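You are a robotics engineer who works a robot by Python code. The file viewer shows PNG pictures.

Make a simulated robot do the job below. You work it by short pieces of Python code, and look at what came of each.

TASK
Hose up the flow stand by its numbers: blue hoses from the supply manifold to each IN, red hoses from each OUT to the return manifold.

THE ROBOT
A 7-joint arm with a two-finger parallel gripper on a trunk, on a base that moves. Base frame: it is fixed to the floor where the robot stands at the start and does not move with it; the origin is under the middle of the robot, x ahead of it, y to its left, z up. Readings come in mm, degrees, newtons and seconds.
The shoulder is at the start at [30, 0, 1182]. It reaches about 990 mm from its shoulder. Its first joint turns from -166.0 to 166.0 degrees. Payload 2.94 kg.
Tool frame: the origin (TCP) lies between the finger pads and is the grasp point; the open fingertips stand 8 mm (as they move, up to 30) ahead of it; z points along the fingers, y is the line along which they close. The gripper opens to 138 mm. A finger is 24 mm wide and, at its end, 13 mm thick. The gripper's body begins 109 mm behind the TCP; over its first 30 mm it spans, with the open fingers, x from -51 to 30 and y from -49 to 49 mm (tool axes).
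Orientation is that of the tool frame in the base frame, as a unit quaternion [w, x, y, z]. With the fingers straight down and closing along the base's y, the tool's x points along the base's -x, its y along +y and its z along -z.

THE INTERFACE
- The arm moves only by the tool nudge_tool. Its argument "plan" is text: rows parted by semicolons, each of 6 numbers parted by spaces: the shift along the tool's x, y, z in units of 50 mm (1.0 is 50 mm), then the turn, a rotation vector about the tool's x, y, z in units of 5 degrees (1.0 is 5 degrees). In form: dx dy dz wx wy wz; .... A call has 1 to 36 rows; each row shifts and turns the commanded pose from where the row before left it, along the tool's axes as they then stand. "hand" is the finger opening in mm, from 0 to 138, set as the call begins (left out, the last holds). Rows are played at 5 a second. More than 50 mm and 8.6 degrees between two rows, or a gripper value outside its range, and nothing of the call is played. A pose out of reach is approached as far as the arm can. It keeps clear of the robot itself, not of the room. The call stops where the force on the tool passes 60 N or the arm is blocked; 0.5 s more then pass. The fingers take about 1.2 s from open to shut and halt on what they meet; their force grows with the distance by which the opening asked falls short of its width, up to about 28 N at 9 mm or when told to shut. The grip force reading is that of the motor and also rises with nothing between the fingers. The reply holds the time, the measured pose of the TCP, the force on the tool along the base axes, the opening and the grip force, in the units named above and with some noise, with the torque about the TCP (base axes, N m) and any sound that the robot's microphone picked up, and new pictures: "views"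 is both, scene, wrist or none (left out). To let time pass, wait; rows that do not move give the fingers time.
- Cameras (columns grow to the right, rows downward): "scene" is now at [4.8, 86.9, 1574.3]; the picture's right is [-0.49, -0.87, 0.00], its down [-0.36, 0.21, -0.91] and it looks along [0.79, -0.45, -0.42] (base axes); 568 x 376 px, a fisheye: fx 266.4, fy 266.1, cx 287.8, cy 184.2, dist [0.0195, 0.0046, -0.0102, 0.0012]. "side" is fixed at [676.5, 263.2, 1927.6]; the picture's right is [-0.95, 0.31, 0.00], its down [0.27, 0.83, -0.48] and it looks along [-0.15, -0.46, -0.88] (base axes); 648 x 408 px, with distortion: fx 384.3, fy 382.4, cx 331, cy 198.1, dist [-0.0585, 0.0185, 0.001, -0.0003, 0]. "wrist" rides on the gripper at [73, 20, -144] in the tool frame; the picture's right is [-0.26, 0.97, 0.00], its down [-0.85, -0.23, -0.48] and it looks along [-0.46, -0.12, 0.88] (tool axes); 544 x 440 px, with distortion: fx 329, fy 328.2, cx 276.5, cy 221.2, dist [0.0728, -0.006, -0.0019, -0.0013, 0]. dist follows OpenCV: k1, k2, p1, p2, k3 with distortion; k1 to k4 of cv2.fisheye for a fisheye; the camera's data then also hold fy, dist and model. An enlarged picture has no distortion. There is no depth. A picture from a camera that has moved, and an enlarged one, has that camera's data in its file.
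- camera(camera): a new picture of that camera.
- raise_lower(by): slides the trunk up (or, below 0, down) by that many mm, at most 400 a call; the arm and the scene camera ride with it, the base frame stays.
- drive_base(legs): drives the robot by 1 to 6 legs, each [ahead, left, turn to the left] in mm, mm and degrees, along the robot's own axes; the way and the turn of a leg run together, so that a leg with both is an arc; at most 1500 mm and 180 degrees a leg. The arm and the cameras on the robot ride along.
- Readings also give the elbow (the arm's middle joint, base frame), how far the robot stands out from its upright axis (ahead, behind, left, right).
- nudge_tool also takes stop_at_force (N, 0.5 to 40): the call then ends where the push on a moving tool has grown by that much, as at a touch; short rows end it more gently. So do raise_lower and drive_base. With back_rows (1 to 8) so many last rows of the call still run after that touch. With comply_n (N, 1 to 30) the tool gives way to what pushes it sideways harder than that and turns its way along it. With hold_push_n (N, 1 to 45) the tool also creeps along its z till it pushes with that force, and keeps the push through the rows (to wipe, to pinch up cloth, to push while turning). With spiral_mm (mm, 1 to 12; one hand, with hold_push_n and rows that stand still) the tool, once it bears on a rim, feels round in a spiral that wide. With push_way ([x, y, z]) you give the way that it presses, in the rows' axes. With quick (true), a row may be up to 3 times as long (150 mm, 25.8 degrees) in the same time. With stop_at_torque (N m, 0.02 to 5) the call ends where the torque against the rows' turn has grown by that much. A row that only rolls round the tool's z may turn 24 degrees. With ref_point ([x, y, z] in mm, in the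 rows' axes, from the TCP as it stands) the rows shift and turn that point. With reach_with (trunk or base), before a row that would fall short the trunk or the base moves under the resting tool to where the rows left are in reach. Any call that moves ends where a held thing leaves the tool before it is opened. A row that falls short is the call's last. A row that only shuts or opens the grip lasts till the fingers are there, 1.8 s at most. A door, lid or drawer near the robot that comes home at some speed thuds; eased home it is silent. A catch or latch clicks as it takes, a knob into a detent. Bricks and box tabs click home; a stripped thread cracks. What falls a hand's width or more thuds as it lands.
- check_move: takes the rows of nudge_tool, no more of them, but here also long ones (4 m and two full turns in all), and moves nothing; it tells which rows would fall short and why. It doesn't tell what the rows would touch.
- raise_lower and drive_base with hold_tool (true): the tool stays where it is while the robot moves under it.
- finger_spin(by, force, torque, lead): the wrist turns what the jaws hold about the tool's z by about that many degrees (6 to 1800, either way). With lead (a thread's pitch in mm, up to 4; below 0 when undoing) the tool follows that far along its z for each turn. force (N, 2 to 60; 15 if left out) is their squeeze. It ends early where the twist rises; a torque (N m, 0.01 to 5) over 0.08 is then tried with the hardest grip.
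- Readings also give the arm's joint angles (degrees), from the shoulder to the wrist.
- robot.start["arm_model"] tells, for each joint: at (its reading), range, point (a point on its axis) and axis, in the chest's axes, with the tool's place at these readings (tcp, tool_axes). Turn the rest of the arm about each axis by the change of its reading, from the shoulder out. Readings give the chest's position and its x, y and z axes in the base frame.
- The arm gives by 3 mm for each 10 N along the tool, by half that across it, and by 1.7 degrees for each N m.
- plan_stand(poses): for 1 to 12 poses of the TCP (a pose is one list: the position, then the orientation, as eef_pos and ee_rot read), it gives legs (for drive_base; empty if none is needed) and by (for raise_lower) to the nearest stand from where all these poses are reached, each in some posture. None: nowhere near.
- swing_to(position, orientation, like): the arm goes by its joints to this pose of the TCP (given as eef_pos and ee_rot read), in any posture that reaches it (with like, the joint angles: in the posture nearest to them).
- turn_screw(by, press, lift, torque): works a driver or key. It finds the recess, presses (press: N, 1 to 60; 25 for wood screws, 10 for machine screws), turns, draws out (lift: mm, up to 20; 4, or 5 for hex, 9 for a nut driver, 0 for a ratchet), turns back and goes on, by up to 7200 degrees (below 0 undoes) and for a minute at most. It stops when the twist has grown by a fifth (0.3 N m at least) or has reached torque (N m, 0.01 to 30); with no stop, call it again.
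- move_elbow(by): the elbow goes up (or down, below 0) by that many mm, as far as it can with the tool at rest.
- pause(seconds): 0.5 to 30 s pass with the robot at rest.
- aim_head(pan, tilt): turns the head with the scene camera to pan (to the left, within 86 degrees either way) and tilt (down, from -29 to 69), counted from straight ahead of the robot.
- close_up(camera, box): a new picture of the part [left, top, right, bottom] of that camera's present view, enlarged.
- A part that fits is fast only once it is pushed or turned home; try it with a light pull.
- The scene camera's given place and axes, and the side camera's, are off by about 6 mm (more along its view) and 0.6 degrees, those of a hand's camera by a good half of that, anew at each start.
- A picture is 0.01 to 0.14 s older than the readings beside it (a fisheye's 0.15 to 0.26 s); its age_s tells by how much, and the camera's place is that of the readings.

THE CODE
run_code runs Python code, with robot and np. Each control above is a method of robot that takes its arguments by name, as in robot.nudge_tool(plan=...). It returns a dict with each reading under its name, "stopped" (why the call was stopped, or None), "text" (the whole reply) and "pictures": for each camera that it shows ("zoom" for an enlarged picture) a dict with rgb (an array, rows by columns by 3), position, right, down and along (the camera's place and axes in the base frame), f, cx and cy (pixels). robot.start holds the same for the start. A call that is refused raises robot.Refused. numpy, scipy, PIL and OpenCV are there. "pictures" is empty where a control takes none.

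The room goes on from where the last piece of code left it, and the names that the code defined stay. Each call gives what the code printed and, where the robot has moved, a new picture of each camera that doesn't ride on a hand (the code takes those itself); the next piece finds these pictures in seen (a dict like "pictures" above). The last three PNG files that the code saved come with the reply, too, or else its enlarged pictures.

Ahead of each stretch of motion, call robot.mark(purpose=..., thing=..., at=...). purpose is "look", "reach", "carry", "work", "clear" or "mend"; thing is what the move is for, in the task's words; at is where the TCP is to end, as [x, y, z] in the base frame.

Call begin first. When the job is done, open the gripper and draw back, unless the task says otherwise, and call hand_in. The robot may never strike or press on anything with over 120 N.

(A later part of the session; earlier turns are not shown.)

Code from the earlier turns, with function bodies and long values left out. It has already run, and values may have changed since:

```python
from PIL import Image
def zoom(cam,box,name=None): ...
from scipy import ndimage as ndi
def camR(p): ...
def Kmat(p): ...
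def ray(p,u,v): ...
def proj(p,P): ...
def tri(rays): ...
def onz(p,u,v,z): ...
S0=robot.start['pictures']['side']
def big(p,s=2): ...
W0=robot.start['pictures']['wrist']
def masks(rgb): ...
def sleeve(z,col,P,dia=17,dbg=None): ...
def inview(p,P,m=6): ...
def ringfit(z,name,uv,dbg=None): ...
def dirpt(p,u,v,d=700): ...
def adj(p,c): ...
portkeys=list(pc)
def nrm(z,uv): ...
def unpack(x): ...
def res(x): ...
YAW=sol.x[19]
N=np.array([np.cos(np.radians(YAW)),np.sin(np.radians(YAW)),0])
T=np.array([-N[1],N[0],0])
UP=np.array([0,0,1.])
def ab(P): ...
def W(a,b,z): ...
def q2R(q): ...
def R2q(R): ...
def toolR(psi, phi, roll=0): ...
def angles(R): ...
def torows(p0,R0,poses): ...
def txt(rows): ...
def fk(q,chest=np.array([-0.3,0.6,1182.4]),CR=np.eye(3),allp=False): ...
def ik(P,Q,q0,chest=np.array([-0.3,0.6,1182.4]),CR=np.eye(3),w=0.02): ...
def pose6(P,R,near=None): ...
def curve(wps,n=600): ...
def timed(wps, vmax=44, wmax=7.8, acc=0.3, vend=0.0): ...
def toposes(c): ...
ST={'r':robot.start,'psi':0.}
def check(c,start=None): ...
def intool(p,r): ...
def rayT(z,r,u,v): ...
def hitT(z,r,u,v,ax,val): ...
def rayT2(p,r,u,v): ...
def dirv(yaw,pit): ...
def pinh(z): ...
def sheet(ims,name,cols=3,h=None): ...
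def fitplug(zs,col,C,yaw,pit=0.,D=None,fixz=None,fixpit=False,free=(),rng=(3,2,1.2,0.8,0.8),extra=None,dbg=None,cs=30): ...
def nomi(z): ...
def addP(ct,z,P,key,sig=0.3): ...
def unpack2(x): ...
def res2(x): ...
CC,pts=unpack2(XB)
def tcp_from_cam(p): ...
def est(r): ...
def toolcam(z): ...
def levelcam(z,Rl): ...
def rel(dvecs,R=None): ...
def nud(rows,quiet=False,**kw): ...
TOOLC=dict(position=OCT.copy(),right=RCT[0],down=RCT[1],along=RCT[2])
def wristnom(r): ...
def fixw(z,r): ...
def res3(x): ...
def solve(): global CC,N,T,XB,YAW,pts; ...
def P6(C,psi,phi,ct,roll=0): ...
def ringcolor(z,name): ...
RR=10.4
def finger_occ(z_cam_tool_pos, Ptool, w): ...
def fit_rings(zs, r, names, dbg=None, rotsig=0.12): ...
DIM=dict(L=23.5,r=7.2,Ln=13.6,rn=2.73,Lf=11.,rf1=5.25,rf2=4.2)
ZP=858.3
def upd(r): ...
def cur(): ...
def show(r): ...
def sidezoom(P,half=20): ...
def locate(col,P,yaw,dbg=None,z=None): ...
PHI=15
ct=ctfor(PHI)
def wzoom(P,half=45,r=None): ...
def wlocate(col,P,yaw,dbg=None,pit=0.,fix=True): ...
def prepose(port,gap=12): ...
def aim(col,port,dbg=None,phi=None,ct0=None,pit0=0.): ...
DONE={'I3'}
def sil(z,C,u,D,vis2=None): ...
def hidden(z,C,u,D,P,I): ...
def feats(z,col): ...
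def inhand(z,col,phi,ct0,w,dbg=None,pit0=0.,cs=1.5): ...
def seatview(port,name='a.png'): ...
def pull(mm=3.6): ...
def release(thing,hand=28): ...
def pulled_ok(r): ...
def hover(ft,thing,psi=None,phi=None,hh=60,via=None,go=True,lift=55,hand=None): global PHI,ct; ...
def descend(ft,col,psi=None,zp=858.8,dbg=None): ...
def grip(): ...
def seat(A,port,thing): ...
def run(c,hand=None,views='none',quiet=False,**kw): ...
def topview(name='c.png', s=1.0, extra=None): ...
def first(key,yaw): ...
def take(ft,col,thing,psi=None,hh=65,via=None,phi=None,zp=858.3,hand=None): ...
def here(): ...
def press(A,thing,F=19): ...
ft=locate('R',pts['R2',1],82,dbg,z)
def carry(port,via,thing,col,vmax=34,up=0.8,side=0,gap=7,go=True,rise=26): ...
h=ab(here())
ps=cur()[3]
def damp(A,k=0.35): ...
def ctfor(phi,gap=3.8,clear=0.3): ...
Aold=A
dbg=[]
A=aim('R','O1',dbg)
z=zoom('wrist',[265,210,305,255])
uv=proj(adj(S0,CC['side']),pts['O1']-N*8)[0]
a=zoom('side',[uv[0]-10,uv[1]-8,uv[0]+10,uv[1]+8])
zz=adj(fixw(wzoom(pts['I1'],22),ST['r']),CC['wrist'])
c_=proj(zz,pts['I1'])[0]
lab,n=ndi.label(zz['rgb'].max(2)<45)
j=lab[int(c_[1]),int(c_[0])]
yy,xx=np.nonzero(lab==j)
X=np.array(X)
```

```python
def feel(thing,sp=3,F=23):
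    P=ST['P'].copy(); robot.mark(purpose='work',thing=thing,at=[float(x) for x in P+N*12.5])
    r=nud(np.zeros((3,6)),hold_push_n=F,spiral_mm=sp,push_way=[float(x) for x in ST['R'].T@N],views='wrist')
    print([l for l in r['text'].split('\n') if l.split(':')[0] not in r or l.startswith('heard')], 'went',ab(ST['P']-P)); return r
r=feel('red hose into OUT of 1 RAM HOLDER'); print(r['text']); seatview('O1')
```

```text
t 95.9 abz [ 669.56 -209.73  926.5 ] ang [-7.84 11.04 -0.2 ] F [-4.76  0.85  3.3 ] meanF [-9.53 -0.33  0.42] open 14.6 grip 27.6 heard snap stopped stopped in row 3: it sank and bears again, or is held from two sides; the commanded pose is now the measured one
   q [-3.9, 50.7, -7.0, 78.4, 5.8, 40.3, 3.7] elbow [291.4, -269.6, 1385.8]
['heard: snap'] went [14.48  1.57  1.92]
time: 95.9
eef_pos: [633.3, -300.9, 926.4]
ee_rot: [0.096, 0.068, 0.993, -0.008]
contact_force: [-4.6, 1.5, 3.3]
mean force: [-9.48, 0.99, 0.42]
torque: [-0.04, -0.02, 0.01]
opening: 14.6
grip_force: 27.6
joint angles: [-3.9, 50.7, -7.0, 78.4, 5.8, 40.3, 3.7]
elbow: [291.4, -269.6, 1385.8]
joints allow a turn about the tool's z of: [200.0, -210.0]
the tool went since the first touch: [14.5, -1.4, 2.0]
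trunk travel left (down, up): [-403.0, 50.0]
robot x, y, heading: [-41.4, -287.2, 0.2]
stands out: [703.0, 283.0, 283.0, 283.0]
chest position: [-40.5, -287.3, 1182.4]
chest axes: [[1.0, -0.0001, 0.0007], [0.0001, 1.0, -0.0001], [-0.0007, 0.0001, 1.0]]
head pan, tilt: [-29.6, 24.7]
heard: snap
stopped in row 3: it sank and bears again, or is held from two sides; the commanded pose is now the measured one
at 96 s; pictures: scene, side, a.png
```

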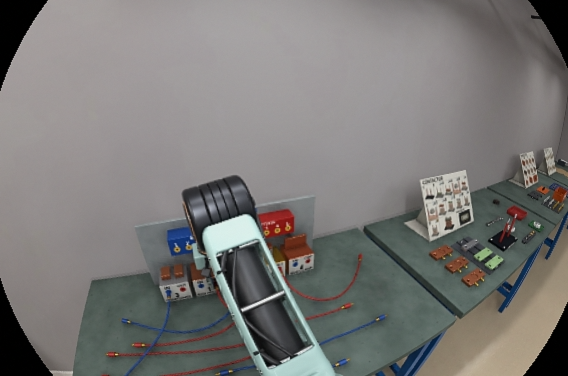

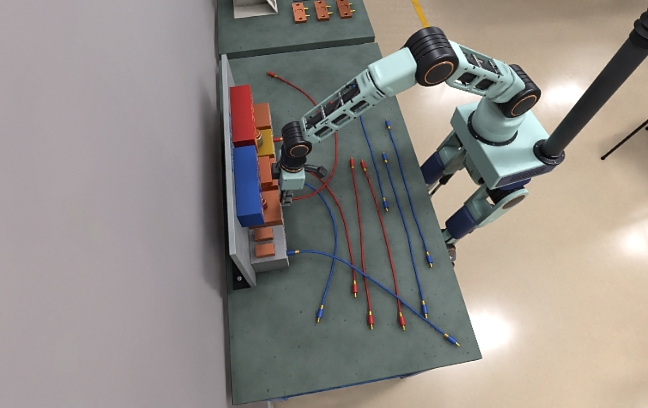

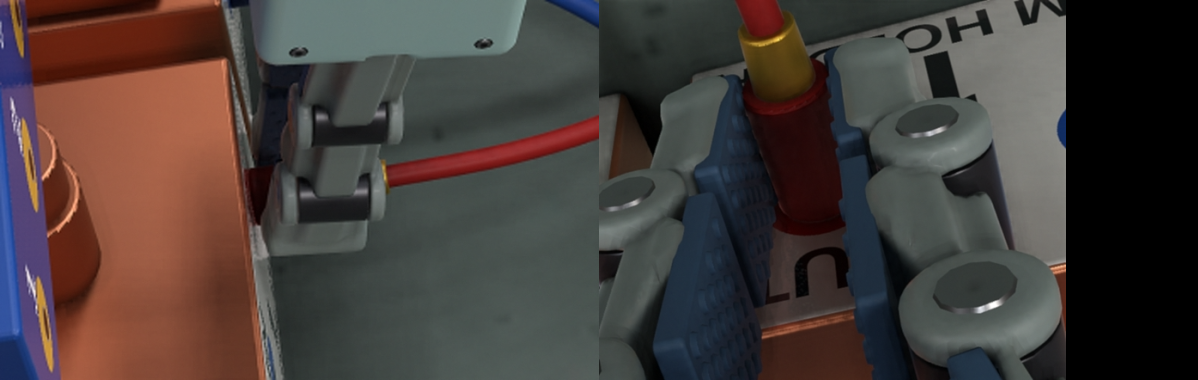

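```python
def pull(mm=3.6):
    F=ab(ST['r']['contact_force'])[0]; mm=mm-0.55*F
    P=ST['P'].copy(); r=nud(rel([-N*mm/2,-N*mm/2,N*0,N*0],ST['R']),views='wrist'); print('pull moved',ab(ST['P']-P)); return r
def finish(port,thing,hand=28):
    r=pull(); ok=pulled_ok(r); seatview(port)
    if ok: DONE.add(port); release(thing,hand); ST['bias']=-N*2.6
    print('SEATED' if ok else 'NOT SEATED'); return ok
finish('O1','red hose in OUT of 1 RAM HOLDER')
```

```text
t 96.8 abz [ 669.8  -210.66  926.15] ang [-7.88 11.77 -0.23] F [ 7.54  0.95 -0.8 ] meanF [ 7.26  0.72 -0.6 ] open 14.6 grip 28.1 heard None stopped None
   q [-4.0, 50.0, -7.1, 79.8, 5.8, 38.8, 3.7] elbow [286.7, -271.6, 1391.1]
pull moved [ 0.25 -0.93 -0.35]
t 97.9 abz [ 669.18 -210.35  926.07] ang [-7.84 11.66 -0.27] F [ 0.82 -0.09 -0.9 ] meanF [ 0.39 -0.31 -0.45] open 27.4 grip 0.0 heard None stopped None
   q [-4.0, 50.1, -7.1, 79.7, 5.7, 39.0, 3.7] elbow [286.1, -270.8, 1388.6]
SEATED
at 98 s; pictures: scene, side, a.png
```

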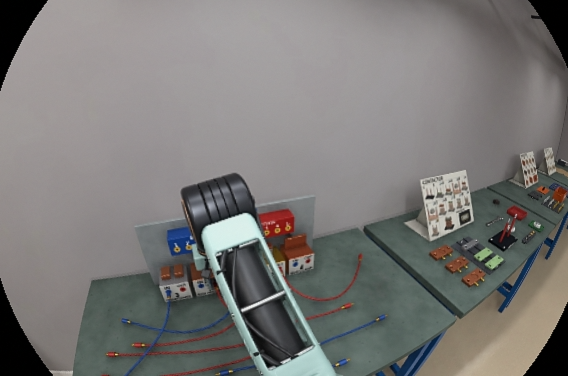

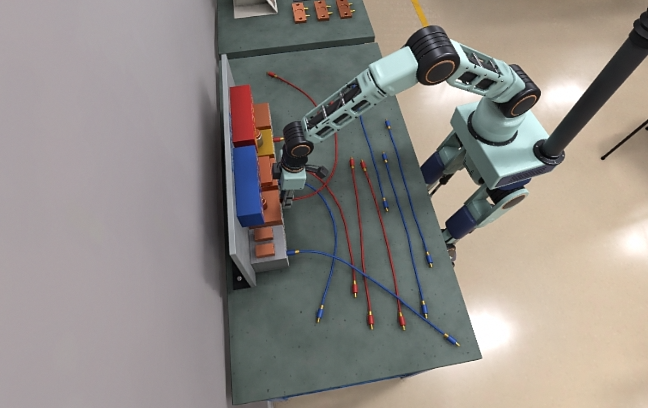

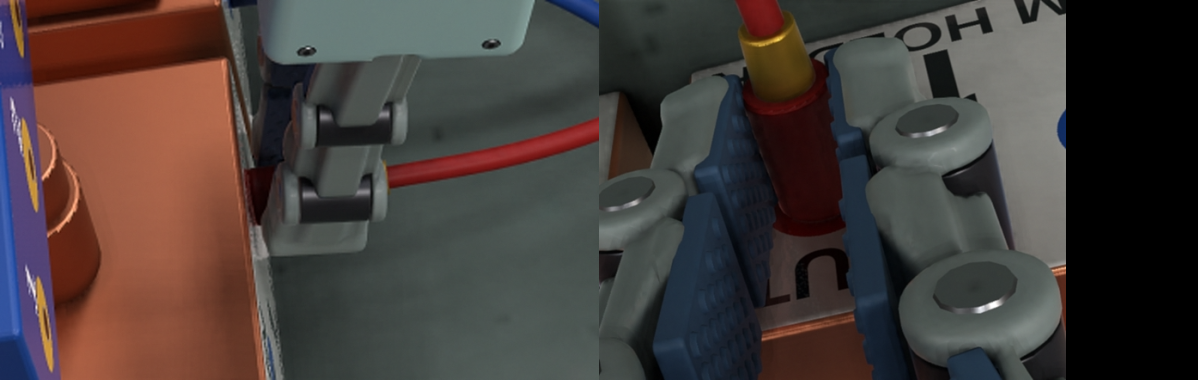

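```python
def press(A,thing,F=19):
    off=A['off']; gap=-off[0]; cor=-T*off[1]-UP*(off[2]-0.55)
    ST['Pa']=ST['P'].copy()
    robot.mark(purpose='work',thing=thing,at=[float(x) for x in ST['P']+cor+N*(gap+12.6)])
    g=max(gap,1.0)
    d=[N*g*0.2+cor,N*g*0.35,N*g*0.3,N*(g*0.15+1.2)]+[N*2.8]*4+[N*2.6]*8
    r=nud(rel(d,ST['R']),stop_at_force=F,views='wrist')
    w=ab(ST['P']-ST['Pa']); ST['depth']=w[0]-gap; print('went',w,'depth',round(w[0]-gap,1),'planned lateral',ab(cor)[1:])
    return r
def damp(A,k=0.3):
    A=dict(A); A['off']=A['off']-np.r_[0,np.clip(ST['err'][1],-1.2,1.2)*k,0]; return A
def seat(A,port,thing,hand=28):
    r=press(A,thing)
    if 'snap' not in str(r.get('heard')): seatview(port); print('NO SNAP'); return False
    ok=finish(port,thing.replace('into','in'),hand)
    if ok: print('seated vs pre',ab(ST['P']-ST['Pa']))
    return ok
ft=locate('R',pts['R4',0],-103); ft['C']+=N*1.5; print(ab(ft['C']),ft['yaw'],ft['rms'],ft['n'],ab(pts['R4',0]))
assert np.linalg.norm(ft['C']-pts['R4',0])<5
take(ft,'R','red hose for OUT 4, first plug',hh=65,hand=26)
h=ab(here()); ps=cur()[3]
A=carry('O4',[(h[0],h[1]-10,940,ps),(435,-540,975,-80),(540,-580,965,-40)],'red hose to OUT of 4 BUS CLAMP','R',side=-1,rise=35,gap=10,up=1.5)
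```

```text
[ 438.8  -338.15  858.3 ] -103.52295604242143 0.39 72 [ 437.18 -340.17  858.96]
16 every row is in reach
t 101.4 abz [ 436.9  -327.73  950.28] ang [-103.56   14.84   -0.51] F [ 0.45 -1.05  0.4 ] meanF [ 0.45 -1.05  0.4 ] open 26.0 grip 0.1 heard None stopped None
   q [-31.9, 35.4, -43.6, 119.1, 14.8, 37.1, 85.0] elbow [193.3, -184.7, 1462.8]
  err [-3.04 -0.21  2.49 -0.04 -0.16 -0.51]
plug [ 438.86 -340.26  858.3 ] -103.2 72 0.88 free [ 439.46 -338.11  861.87] -1.5
t 102.9 abz [ 439.86 -328.1   881.75] ang [-103.46   15.1    -0.2 ] F [0.81 0.01 0.7 ] meanF [0.81 0.01 0.7 ] open 26.0 grip 0.4 heard None stopped None
   q [-26.4, 43.9, -36.5, 118.5, 20.3, 28.6, 82.8] elbow [241.1, -184.4, 1423.6]
  err [ 0.13  1.1  -1.04 -0.21  0.1  -0.2 ]
in tool [-4.79 -0.51 26.04] yaw 0.19 pit -0.18 level error (along,side,up) [ 0.27 -0.51  0.58] 68 0.5
t 103.7 abz [ 439.88 -328.12  881.7 ] ang [-103.45   15.09   -0.2 ] F [ 0.59 -0.62 -0.3 ] meanF [ 0.02 -0.2  -0.16] open 15.2 grip 27.7 heard None stopped None
   q [-26.4, 43.9, -36.5, 118.5, 20.3, 28.6, 82.8] elbow [239.1, -186.2, 1423.1]
22 every row is in reach
t 108.6 abz [ 643.2  -564.44  925.14] ang [-7.69 15.29 -0.05] F [-0.99 -0.14 -0.5 ] meanF [-0.99 -0.14 -0.5 ] open 15.2 grip 27.9 heard None stopped None
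   q [36.0, 53.4, 1.6, 73.6, 8.9, 39.7, -33.8] elbow [241.8, -467.7, 1370.9]
  err [ 0.48 -0.07  0.84  0.25  0.29 -0.05]
rings [ 0.12  0.26 -1.59 -0.04 -0.08 -0.03] {'O4': 21, 'I4': 60} 0.096
in hand [-5.4  -0.05 27.58] pit 1.02 48 0.45 | tip-port [-7.85  0.23  0.88] axis deg (b,z) [0.25 1.39]
at 109 s; pictures: scene, side, hover.png, a.png, b.png
```

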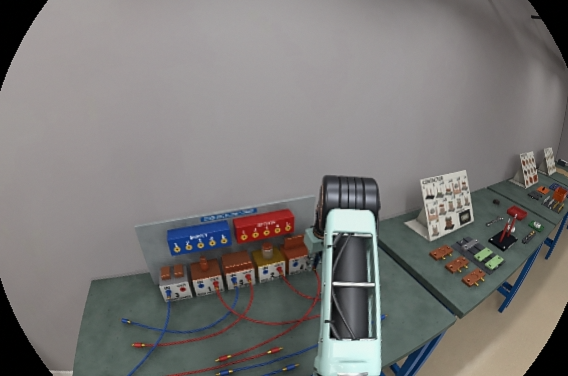

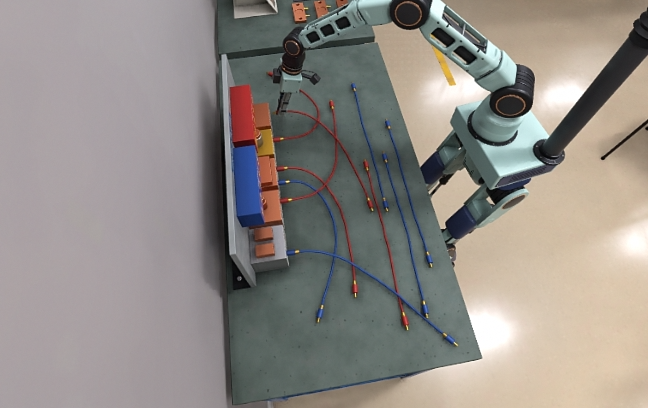

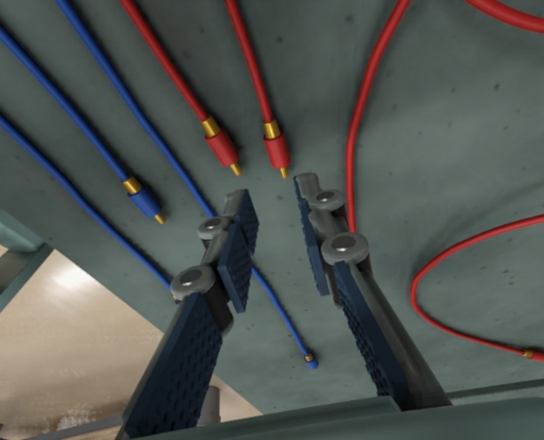

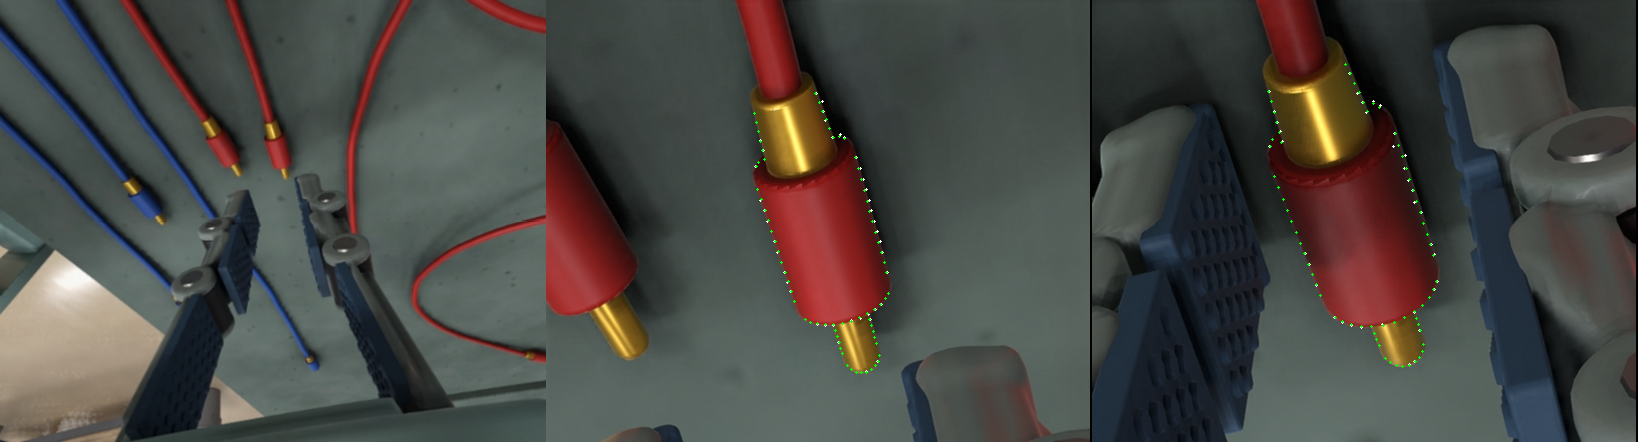

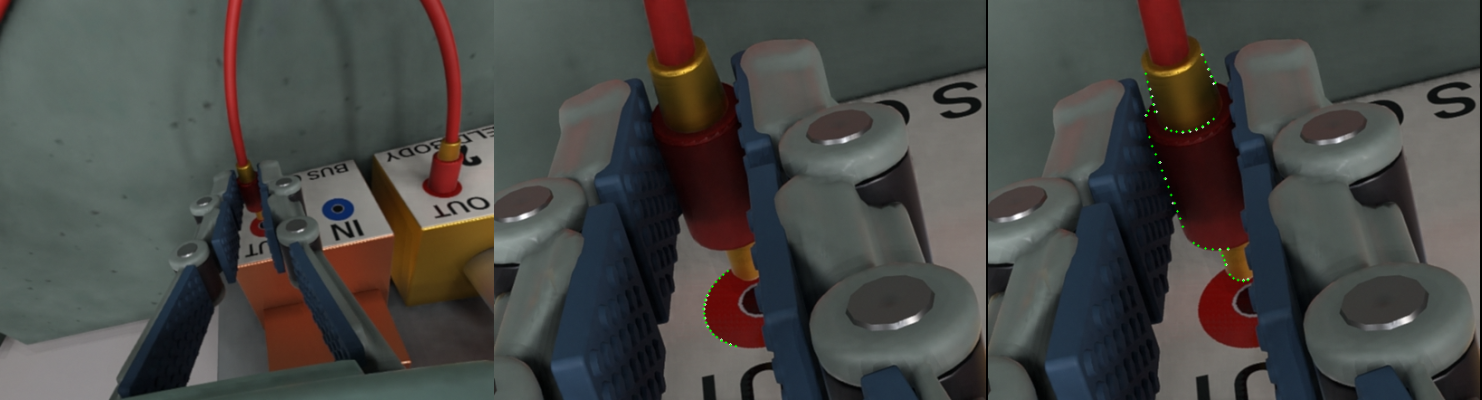

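```python
seat(damp(A),'O4','red hose into OUT of 4 BUS CLAMP')
_=topview()
```

```text
t 111.9 abz [ 665.72 -564.68  925.03] ang [-7.84 14.18 -0.12] F [-4.64 -0.04  2.3 ] meanF [-4.64 -0.04  2.3 ] open 15.2 grip 27.8 heard snap stopped stopped in row 14: the force on the tool changed by as much as was asked; the commanded pose now lies on the row's line, as far along as the tool got
   q [34.2, 57.3, 0.4, 65.7, 8.2, 44.5, -31.4] elbow [254.5, -464.4, 1345.1]
went [22.52 -0.24 -0.11] depth 14.7 planned lateral [-0.24 -0.33]
t 112.8 abz [ 664.75 -564.41  924.2 ] ang [-8.1  15.34 -0.28] F [ 8.   -2.32 -3.2 ] meanF [ 7.68 -2.   -3.45] open 15.2 grip 27.6 heard None stopped None
   q [34.6, 56.1, 0.8, 68.2, 8.6, 42.0, -31.8] elbow [252.1, -465.3, 1354.3]
pull moved [-0.98  0.27 -0.82]
t 114.2 abz [ 664.96 -564.13  924.22] ang [-8.16 15.39 -0.28] F [ 0.42 -0.14  0.4 ] meanF [-0.1   0.21  0.09] open 27.8 grip 0.1 heard None stopped None
   q [34.5, 56.3, 0.8, 67.8, 8.6, 42.1, -31.7] elbow [252.0, -470.1, 1352.4]
SEATED
seated vs pre [21.75  0.31 -0.91]
at 114 s; pictures: scene, side, a.png, c.png
```

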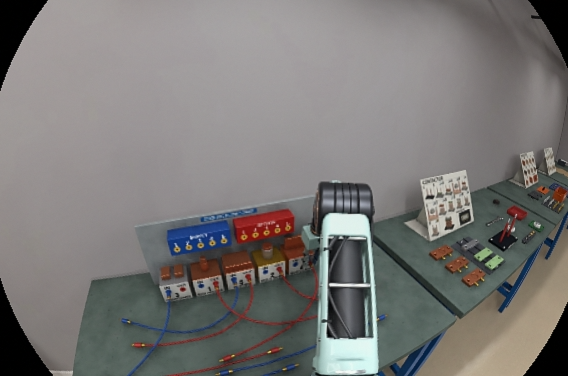

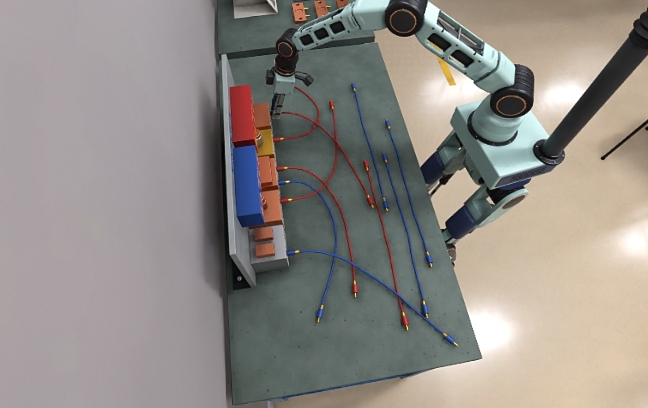

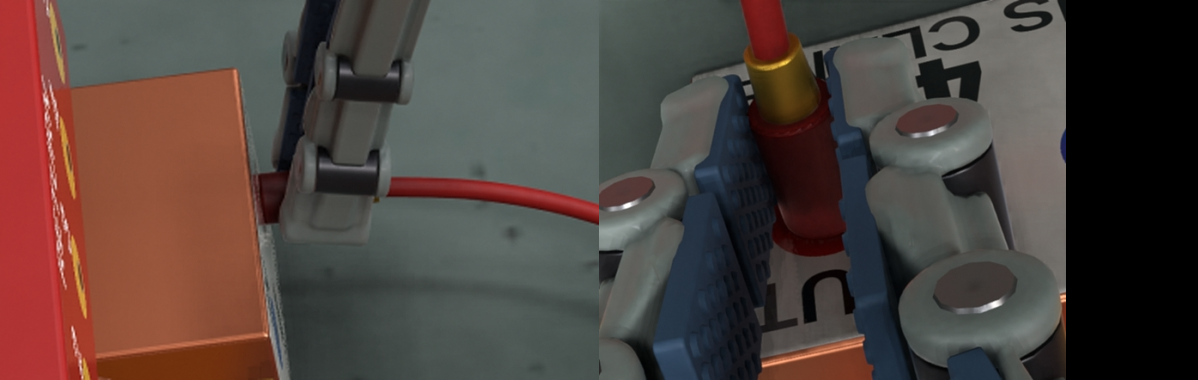

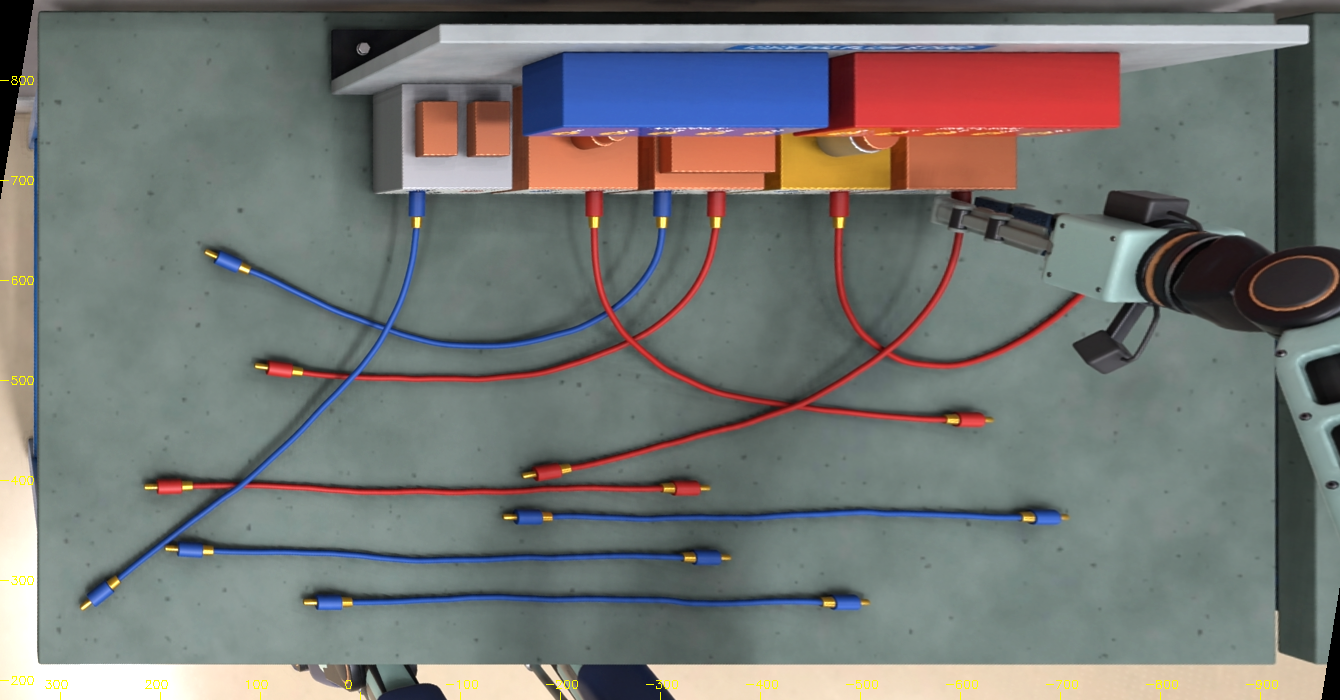

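```python
ft=locate('R',W(392,-325,ZP),-98); ft['C']+=N*1.5; print(ab(ft['C']),ft['yaw'],ft['rms'],ft['n'])
assert np.linalg.norm(ft['C']-W(392,-325,ZP))<8
take(ft,'R','red hose for OUT 3, first plug',hh=65,hand=26)
h=ab(here()); ps=cur()[3]
A=carry('O3',[(h[0],h[1],945,ps),(470,-270,995,-75),(565,-130,975,-38)],'red hose to OUT of 3 TRANSFORMER','R',side=-1,rise=35,gap=10,up=1.3)
```

```text
[ 394.47 -322.22  858.3 ] -97.84046437839623 0.48 72
16 every row is in reach
t 117.7 abz [ 391.15 -313.66  951.81] ang [-97.38  15.05  -0.45] F [-0.38 -0.86  0.3 ] meanF [-0.38 -0.86  0.3 ] open 26.1 grip 0.0 heard None stopped None
   q [-38.8, 29.7, -45.8, 129.1, 11.2, 31.3, 84.3] elbow [159.1, -178.1, 1487.5]
  err [-3.62 -2.05  4.01  0.46  0.05 -0.45]
plug [ 393.85 -323.71  858.3 ] -97.5 72 0.67 free [ 394.01 -322.72  859.95] -0.9
t 119.3 abz [ 394.24 -311.97  881.03] ang [-97.44  14.96  -0.01] F [-0.34 -0.45  0.1 ] meanF [-0.34 -0.45  0.1 ] open 26.1 grip 0.1 heard None stopped None
   q [-30.2, 39.1, -35.4, 128.8, 18.7, 21.0, 80.7] elbow [214.3, -179.1, 1444.6]
  err [ 0.57  0.57 -1.77  0.02 -0.04 -0.01]
in tool [-5.3   0.09 27.4 ] yaw 0.03 pit 0.0 level error (along,side,up) [ 1.11  0.09 -0.6 ] 68 0.57
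t 120.0 abz [ 394.2  -311.32  881.47] ang [-97.42  14.96  -0.01] F [ 0.5   0.07 -0.3 ] meanF [0.01 0.   0.29] open 14.6 grip 27.8 heard None stopped None
   q [-30.4, 39.1, -35.4, 128.7, 18.7, 21.1, 80.8] elbow [214.3, -179.1, 1444.6]
20 every row is in reach
t 124.3 abz [642.47 -92.4  924.67] ang [-8.28 14.98  0.07] F [-0.17 -0.23 -0.3 ] meanF [-0.17 -0.23 -0.3 ] open 14.6 grip 27.2 heard None stopped None
   q [-18.4, 49.0, -10.3, 83.2, 4.5, 34.2, 17.4] elbow [270.3, -200.5, 1394.9]
  err [-0.23  0.07  0.57 -0.33 -0.02  0.07]
rings [ 0.64  0.31 -0.2   0.   -0.01  0.  ] {'O3': 20} 0.016
in hand [-5.67 -0.01 26.97] pit 0.95 48 0.49 | tip-port [-8.29  0.15  2.01] axis deg (b,z) [-0.54  0.93]
at 124 s; pictures: scene, side, hover.png, a.png, b.png
```

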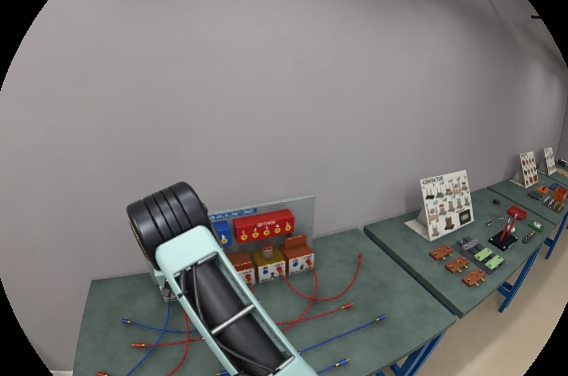

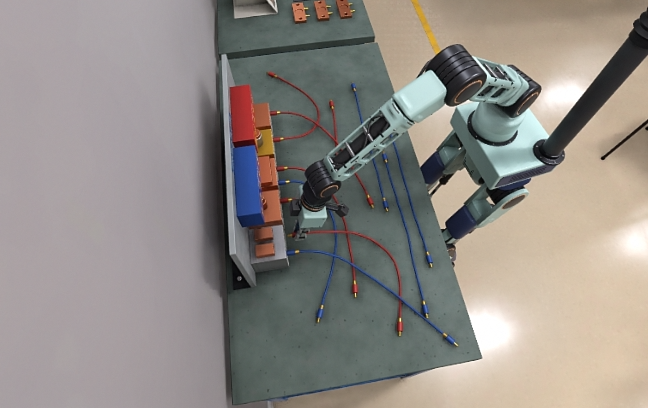

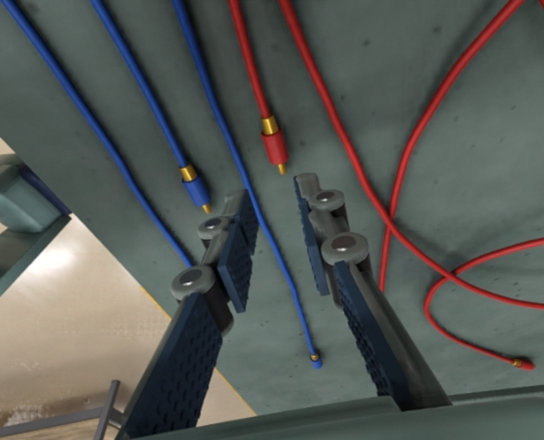

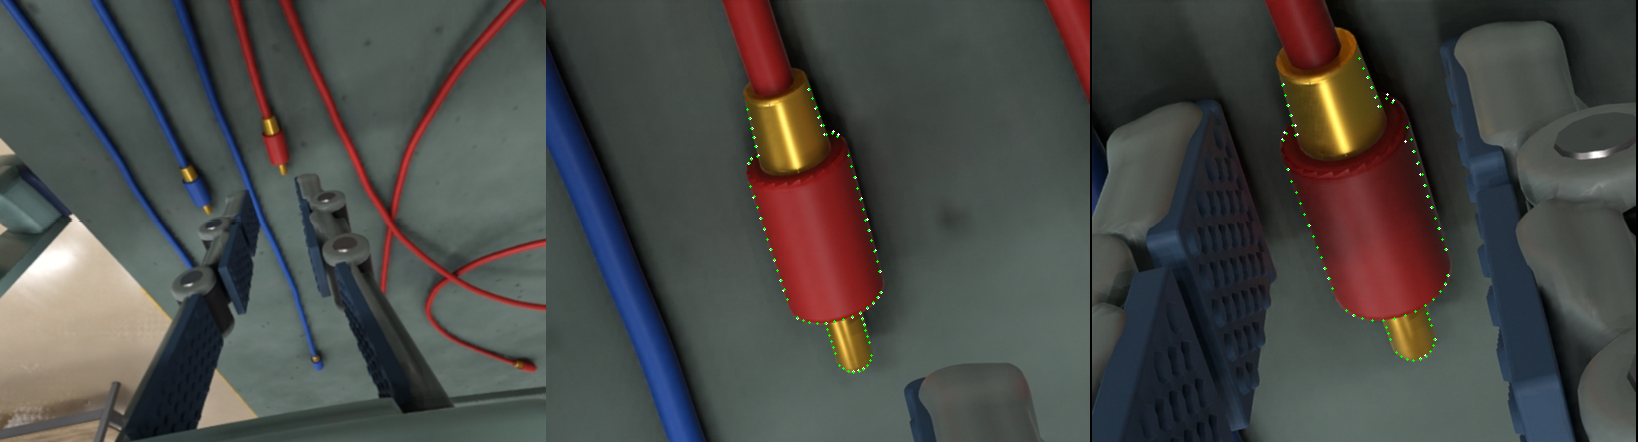

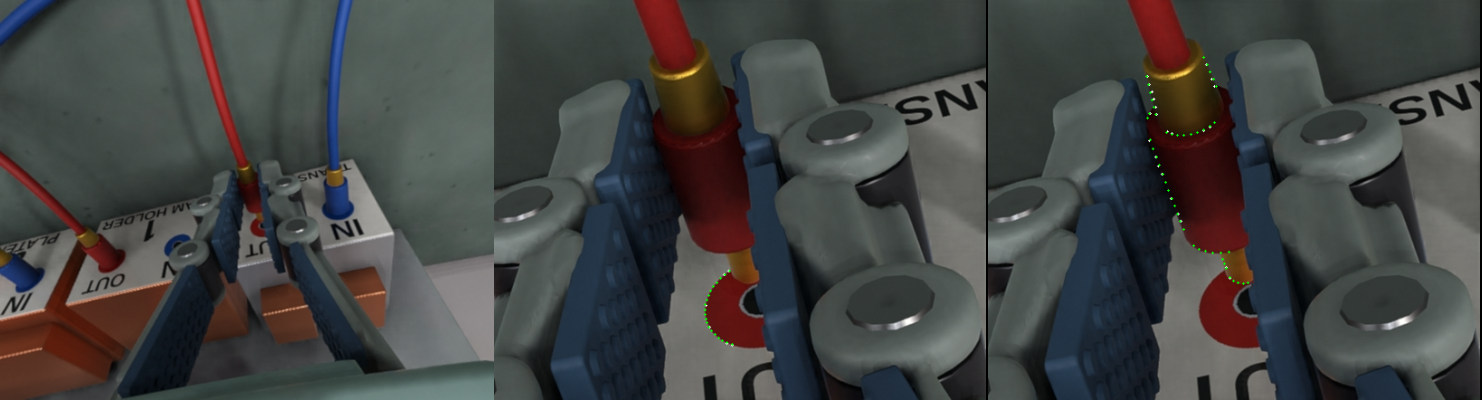

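```python
_focc=finger_occ
def plug_occ(o,X,names):
    t=np.linspace(0.5,70,100)[None,:,None]; v=o-X; v/=np.linalg.norm(v,axis=1)[:,None]; Y=X[:,None]+v[:,None]*t; h=np.zeros(len(X),bool)
    for k in names:
        D=Y-pts[k]; s=-(D@N); rr=np.linalg.norm(D+s[...,None]*N,axis=2); h|=((s>0)&(((s<26)&(rr<8.4))|((s<60)&(rr<6.5)))).any(1)
    return h
def finger_occ(oc,Pt,w):
    h=_focc(oc,Pt,w)
    if ST.get('ringmode'):
        X=Pt@ST['R'].T+ST['P']; h=h|plug_occ(ST['P']+ST['R']@oc,X,DONE)
    return h
def aim(col,port,dbg=None,phi=None,ct0=None,pit0=0.):
    r=ST['r']; phi=PHI if phi is None else phi; ct0=ct if ct0 is None else ct0
    zc=zoom('wrist',[235,165,335,275])
    p=dict(W0); p.update(wristnom(r)); p=adj(p,CC['wrist']); oc=adj(TOOLC,CC['wrist'])['position']
    cand=[]; th=np.radians(np.arange(0,360,12.))[:,None]; nv=T*np.cos(th)+UP*np.sin(th); ST['ringmode']=True
    try:
        for k in portkeys:
            if k==port or (k[0] in 'IO')!=(port[0] in 'IO'): continue
            if (pts[k]-p['position'])@p['along']<60: continue
            ok,uv=inview(p,pts[k],22)
            if ok and (~finger_occ(oc,(pts[k]+nv*RR-ST['P'])@ST['R'],r['opening'])).sum()>=8: cand.append((np.linalg.norm(pts[k]-pts[port]),k))
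        cand=[k for _,k in sorted(cand)[:5]]
        zs=[zc]+[wzoom(pts[k],32) for k in cand]
        fr=fit_rings(zs,r,[port]+cand,dbg)
    finally: ST['ringmode']=False
    ih=inhand(zc,col,phi,ct0,r['opening'],dbg,pit0)
    off=ab(fr['P']+fr['R']@ih['tip']-pts[port]); ax=ab(fr['R']@ih['ut'])
    print('rings',fr['x'],fr['used'],fr['rms']); print('in hand',ih['ct'],'pit',round(ih['pit'],2),ih['n'],ih['rms'],'| tip-port',off,'axis deg (b,z)',np.degrees(ax[1:]))
    return dict(off=off,ax=ax,fr=fr,ih=ih)
dbg=[]; A=aim('R','O3',dbg); sheet(dbg,'a.png',3,h=330)
```

```text
rings [-0.17  0.55 -0.11 -0.06 -0.09 -0.01] {'O3': 20, 'I3': 41, 'O1': 41, 'I5': 42} 0.118
in hand [-5.7  -0.   27.04] pit 1.0 48 0.49 | tip-port [-8.84  0.15  2.33] axis deg (b,z) [-0.55  1.08]
at 124 s; pictures: a.png
```

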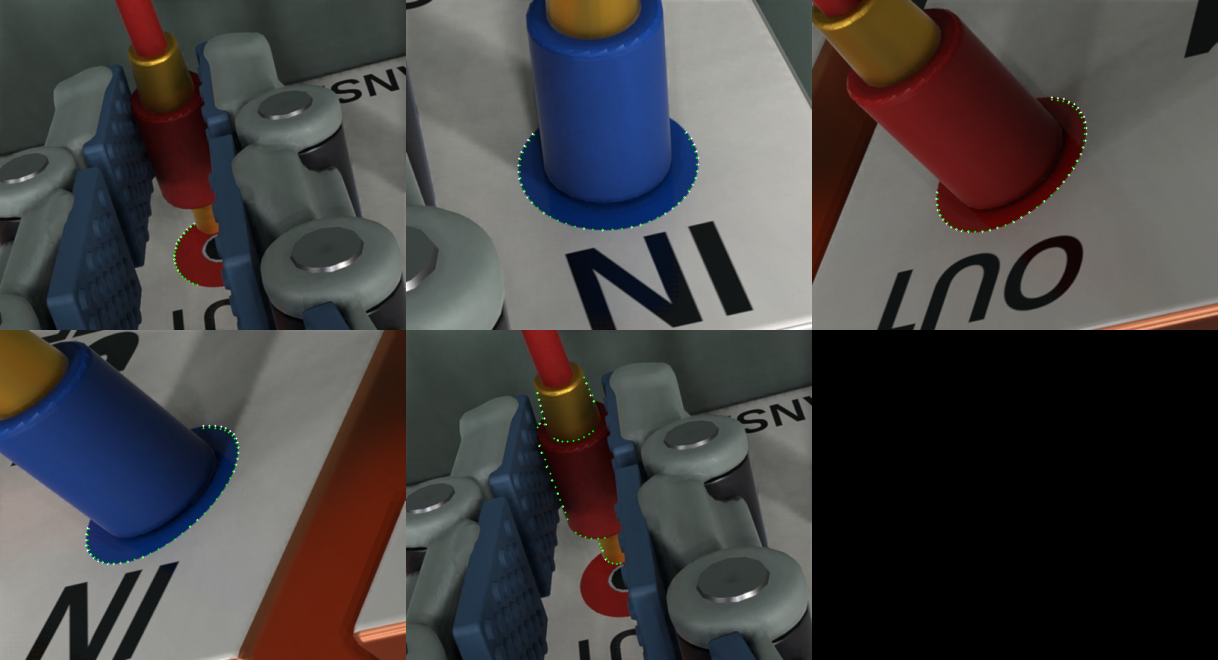

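```python
A=damp(A); A['off'][2]=2.0
seat(A,'O3','red hose into OUT of 3 TRANSFORMER')
_=topview()
```

```text
t 127.5 abz [664.49 -92.18 923.66] ang [-8.16 14.15  0.29] F [-2.29 -0.22  2.6 ] meanF [-2.29 -0.22  2.6 ] open 14.6 grip 28.2 heard snap stopped stopped in row 13: the force on the tool changed by as much as was asked; the commanded pose now lies on the row's line, as far along as the tool got
   q [-16.6, 52.4, -9.5, 76.4, 4.8, 38.2, 16.4] elbow [283.5, -206.2, 1378.3]
went [22.02  0.22 -1.02] depth 13.2 planned lateral [-0.14 -1.45]
t 128.3 abz [664.58 -92.49 923.7 ] ang [-8.19 15.29  0.05] F [ 5.86  1.42 -1.9 ] meanF [ 5.06  0.99 -1.47] open 14.6 grip 28.0 heard None stopped None
   q [-17.2, 51.7, -10.0, 78.1, 4.5, 36.3, 16.8] elbow [280.1, -203.2, 1378.8]
pull moved [ 0.09 -0.31  0.05]
t 129.3 abz [663.52 -92.56 923.7 ] ang [-8.11 15.11  0.08] F [ 0.57  0.28 -0.6 ] meanF [ 0.15 -0.18 -0.78] open 27.6 grip 0.0 heard None stopped None
   q [-17.2, 51.8, -9.9, 77.9, 4.5, 36.5, 16.8] elbow [282.3, -203.8, 1376.8]
SEATED
seated vs pre [21.05 -0.15 -0.97]
at 129 s; pictures: scene, side, a.png, c.png
```

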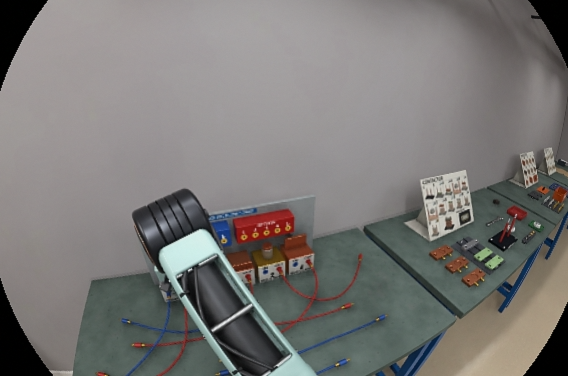

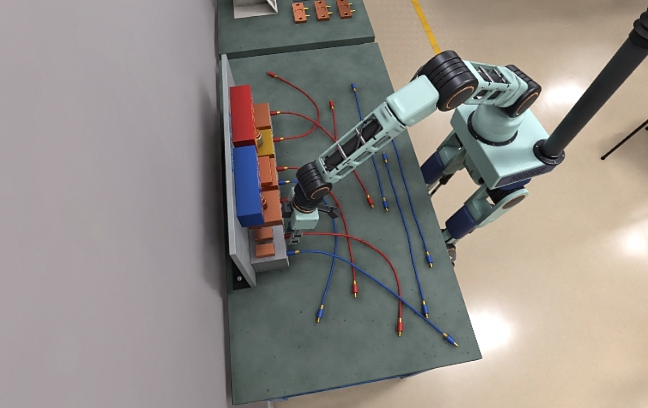

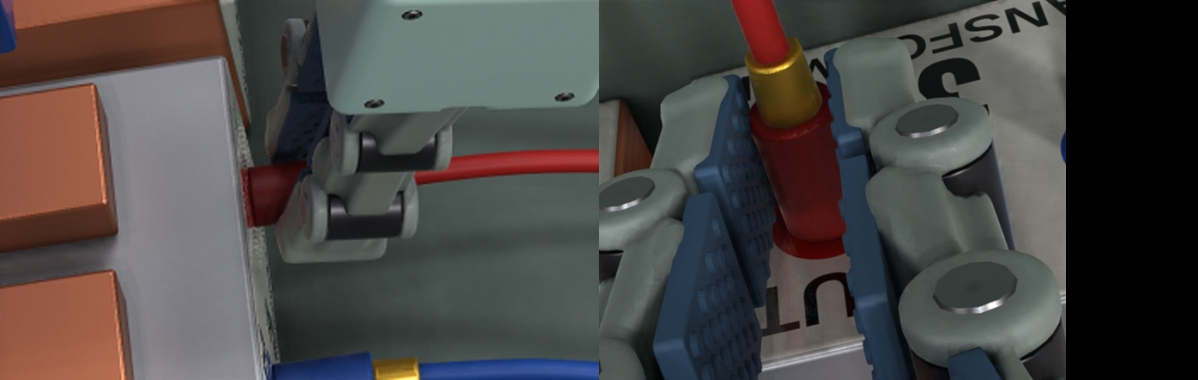

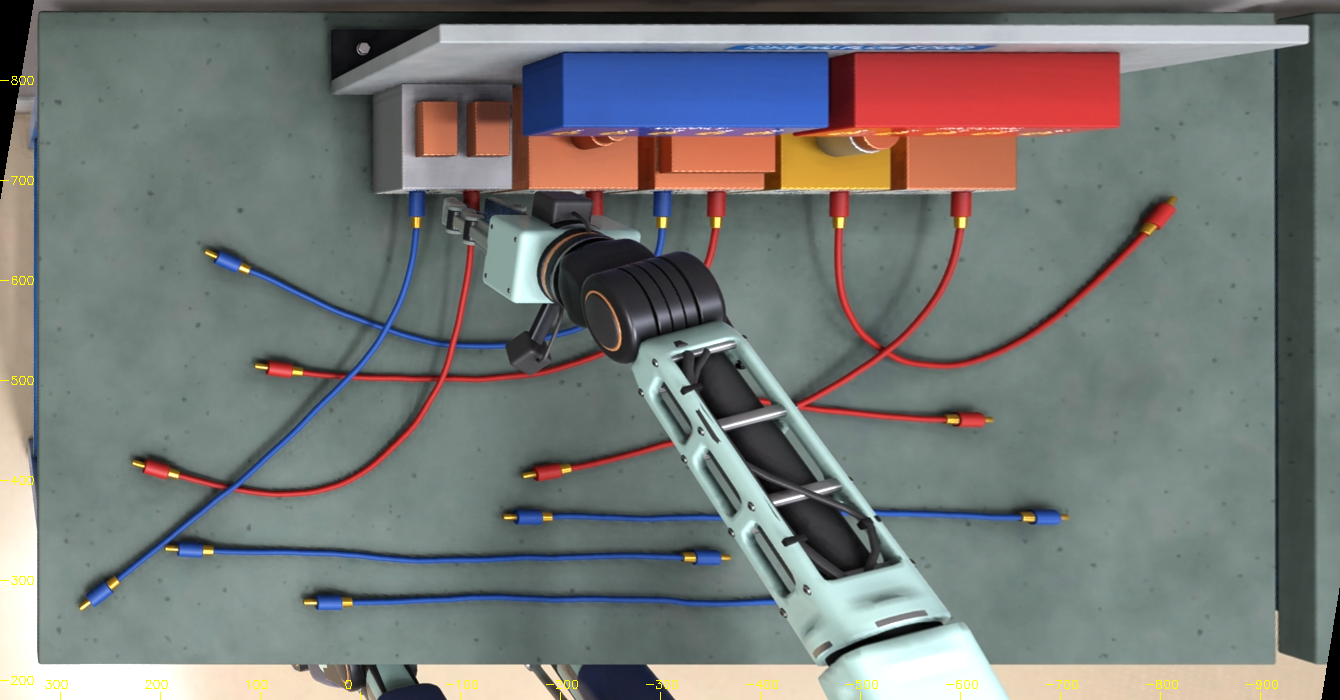

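```python
fB3=first(('B3',0),-97.5); fB2=first(('B2',0),-98); fB4=first(('B4',0),-98)
for f in (fB3,fB2,fB4):
    print(ab(f['C']),f['yaw']); c=hover(f,'x',go=False)
```

```text
[ 327.6  -339.01  858.3 ] -97.88242244925802
16 every row is in reach
[ 365.88 -679.63  858.3 ] -98.07468084213734
20 every row is in reach
[ 281.   -481.24  858.3 ] -98.21843596569676
18 every row is in reach
at 129 s; pictures: scene, side
```

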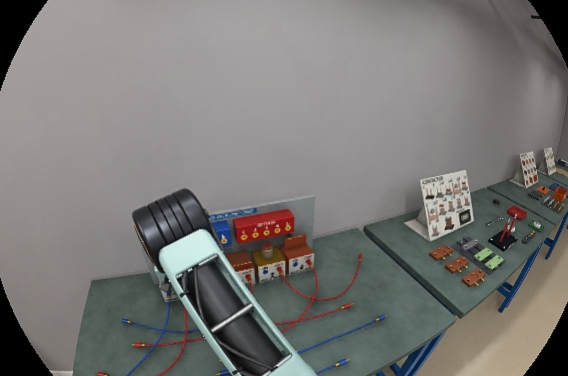

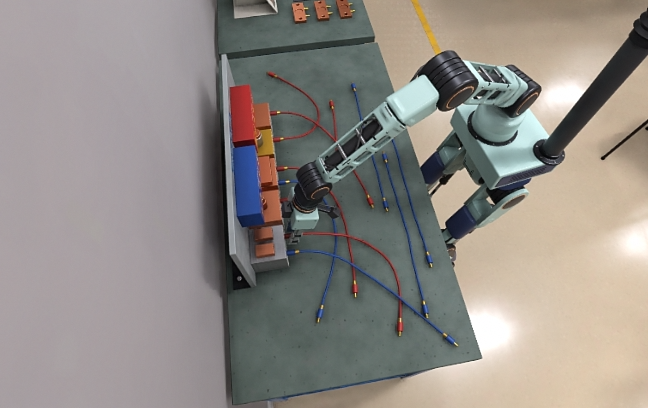

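```python
take(fB3,'B','blue hose for IN 1, first plug',hh=65,hand=26)
h=ab(here()); ps=cur()[3]
A=carry('I1',[(h[0],h[1],950,ps),(430,-310,1005,-72),(560,-190,980,-35)],'blue hose to IN of 1 RAM HOLDER','B',side=-1,rise=35,gap=10,up=0.8)
```

```text
16 every row is in reach
t 133.0 abz [ 327.13 -328.22  947.82] ang [-97.93  14.77   0.05] F [-0.22  0.88  0.  ] meanF [-0.22  0.88  0.  ] open 26.1 grip 0.0 heard None stopped None
   q [-44.3, 23.9, -51.2, 141.4, 8.9, 24.2, 85.2] elbow [126.1, -190.5, 1505.8]
  err [-0.5  -0.25  0.03 -0.04 -0.23  0.05]
plug [ 325.31 -344.4   858.3 ] -98.0 70 0.71 free [ 325.58 -342.87  860.75] -1.2
t 134.6 abz [ 324.76 -334.64  882.53] ang [-97.97  15.24  -0.19] F [0.3  0.04 0.  ] meanF [0.3  0.04 0.  ] open 26.1 grip 0.1 heard None stopped None
   q [-29.6, 34.1, -35.5, 141.4, 17.8, 12.4, 79.2] elbow [196.7, -191.3, 1465.8]
  err [-0.74 -1.25 -0.27  0.07  0.24 -0.19]
in tool [-2.29  0.38 26.4 ] yaw -0.12 pit -0.2 level error (along,side,up) [-2.05  0.38 -0.41] 68 0.46
t 135.3 abz [ 324.79 -334.45  882.31] ang [-97.94  15.22  -0.2 ] F [-0.03  0.2  -0.5 ] meanF [-0.09  0.02  0.36] open 15.2 grip 28.4 heard None stopped None
   q [-29.6, 34.1, -35.4, 141.4, 17.8, 12.4, 79.2] elbow [196.7, -191.3, 1465.8]
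20 every row is in reach
t 139.7 abz [ 643.97 -158.31  924.41] ang [-8.22 15.06  0.01] F [ 0.14 -0.28 -0.7 ] meanF [ 0.14 -0.28 -0.7 ] open 15.2 grip 27.9 heard None stopped None
   q [-13.0, 46.8, -11.2, 88.0, 8.5, 31.2, 7.8] elbow [271.9, -232.1, 1407.3]
  err [ 1.27 -0.05  0.82 -0.27  0.06  0.01]
rings [-1.14  1.09  0.53 -0.07 -0.14  0.  ] {'I1': 22, 'O3': 40, 'I5': 41, 'I3': 41, 'O5': 41} 0.116
in hand [-3.12 -0.12 27.82] pit 0.95 53 0.41 | tip-port [-10.5    0.49   1.42] axis deg (b,z) [-0.63  1.15]
at 140 s; pictures: scene, side, hover.png, a.png, b.png
```

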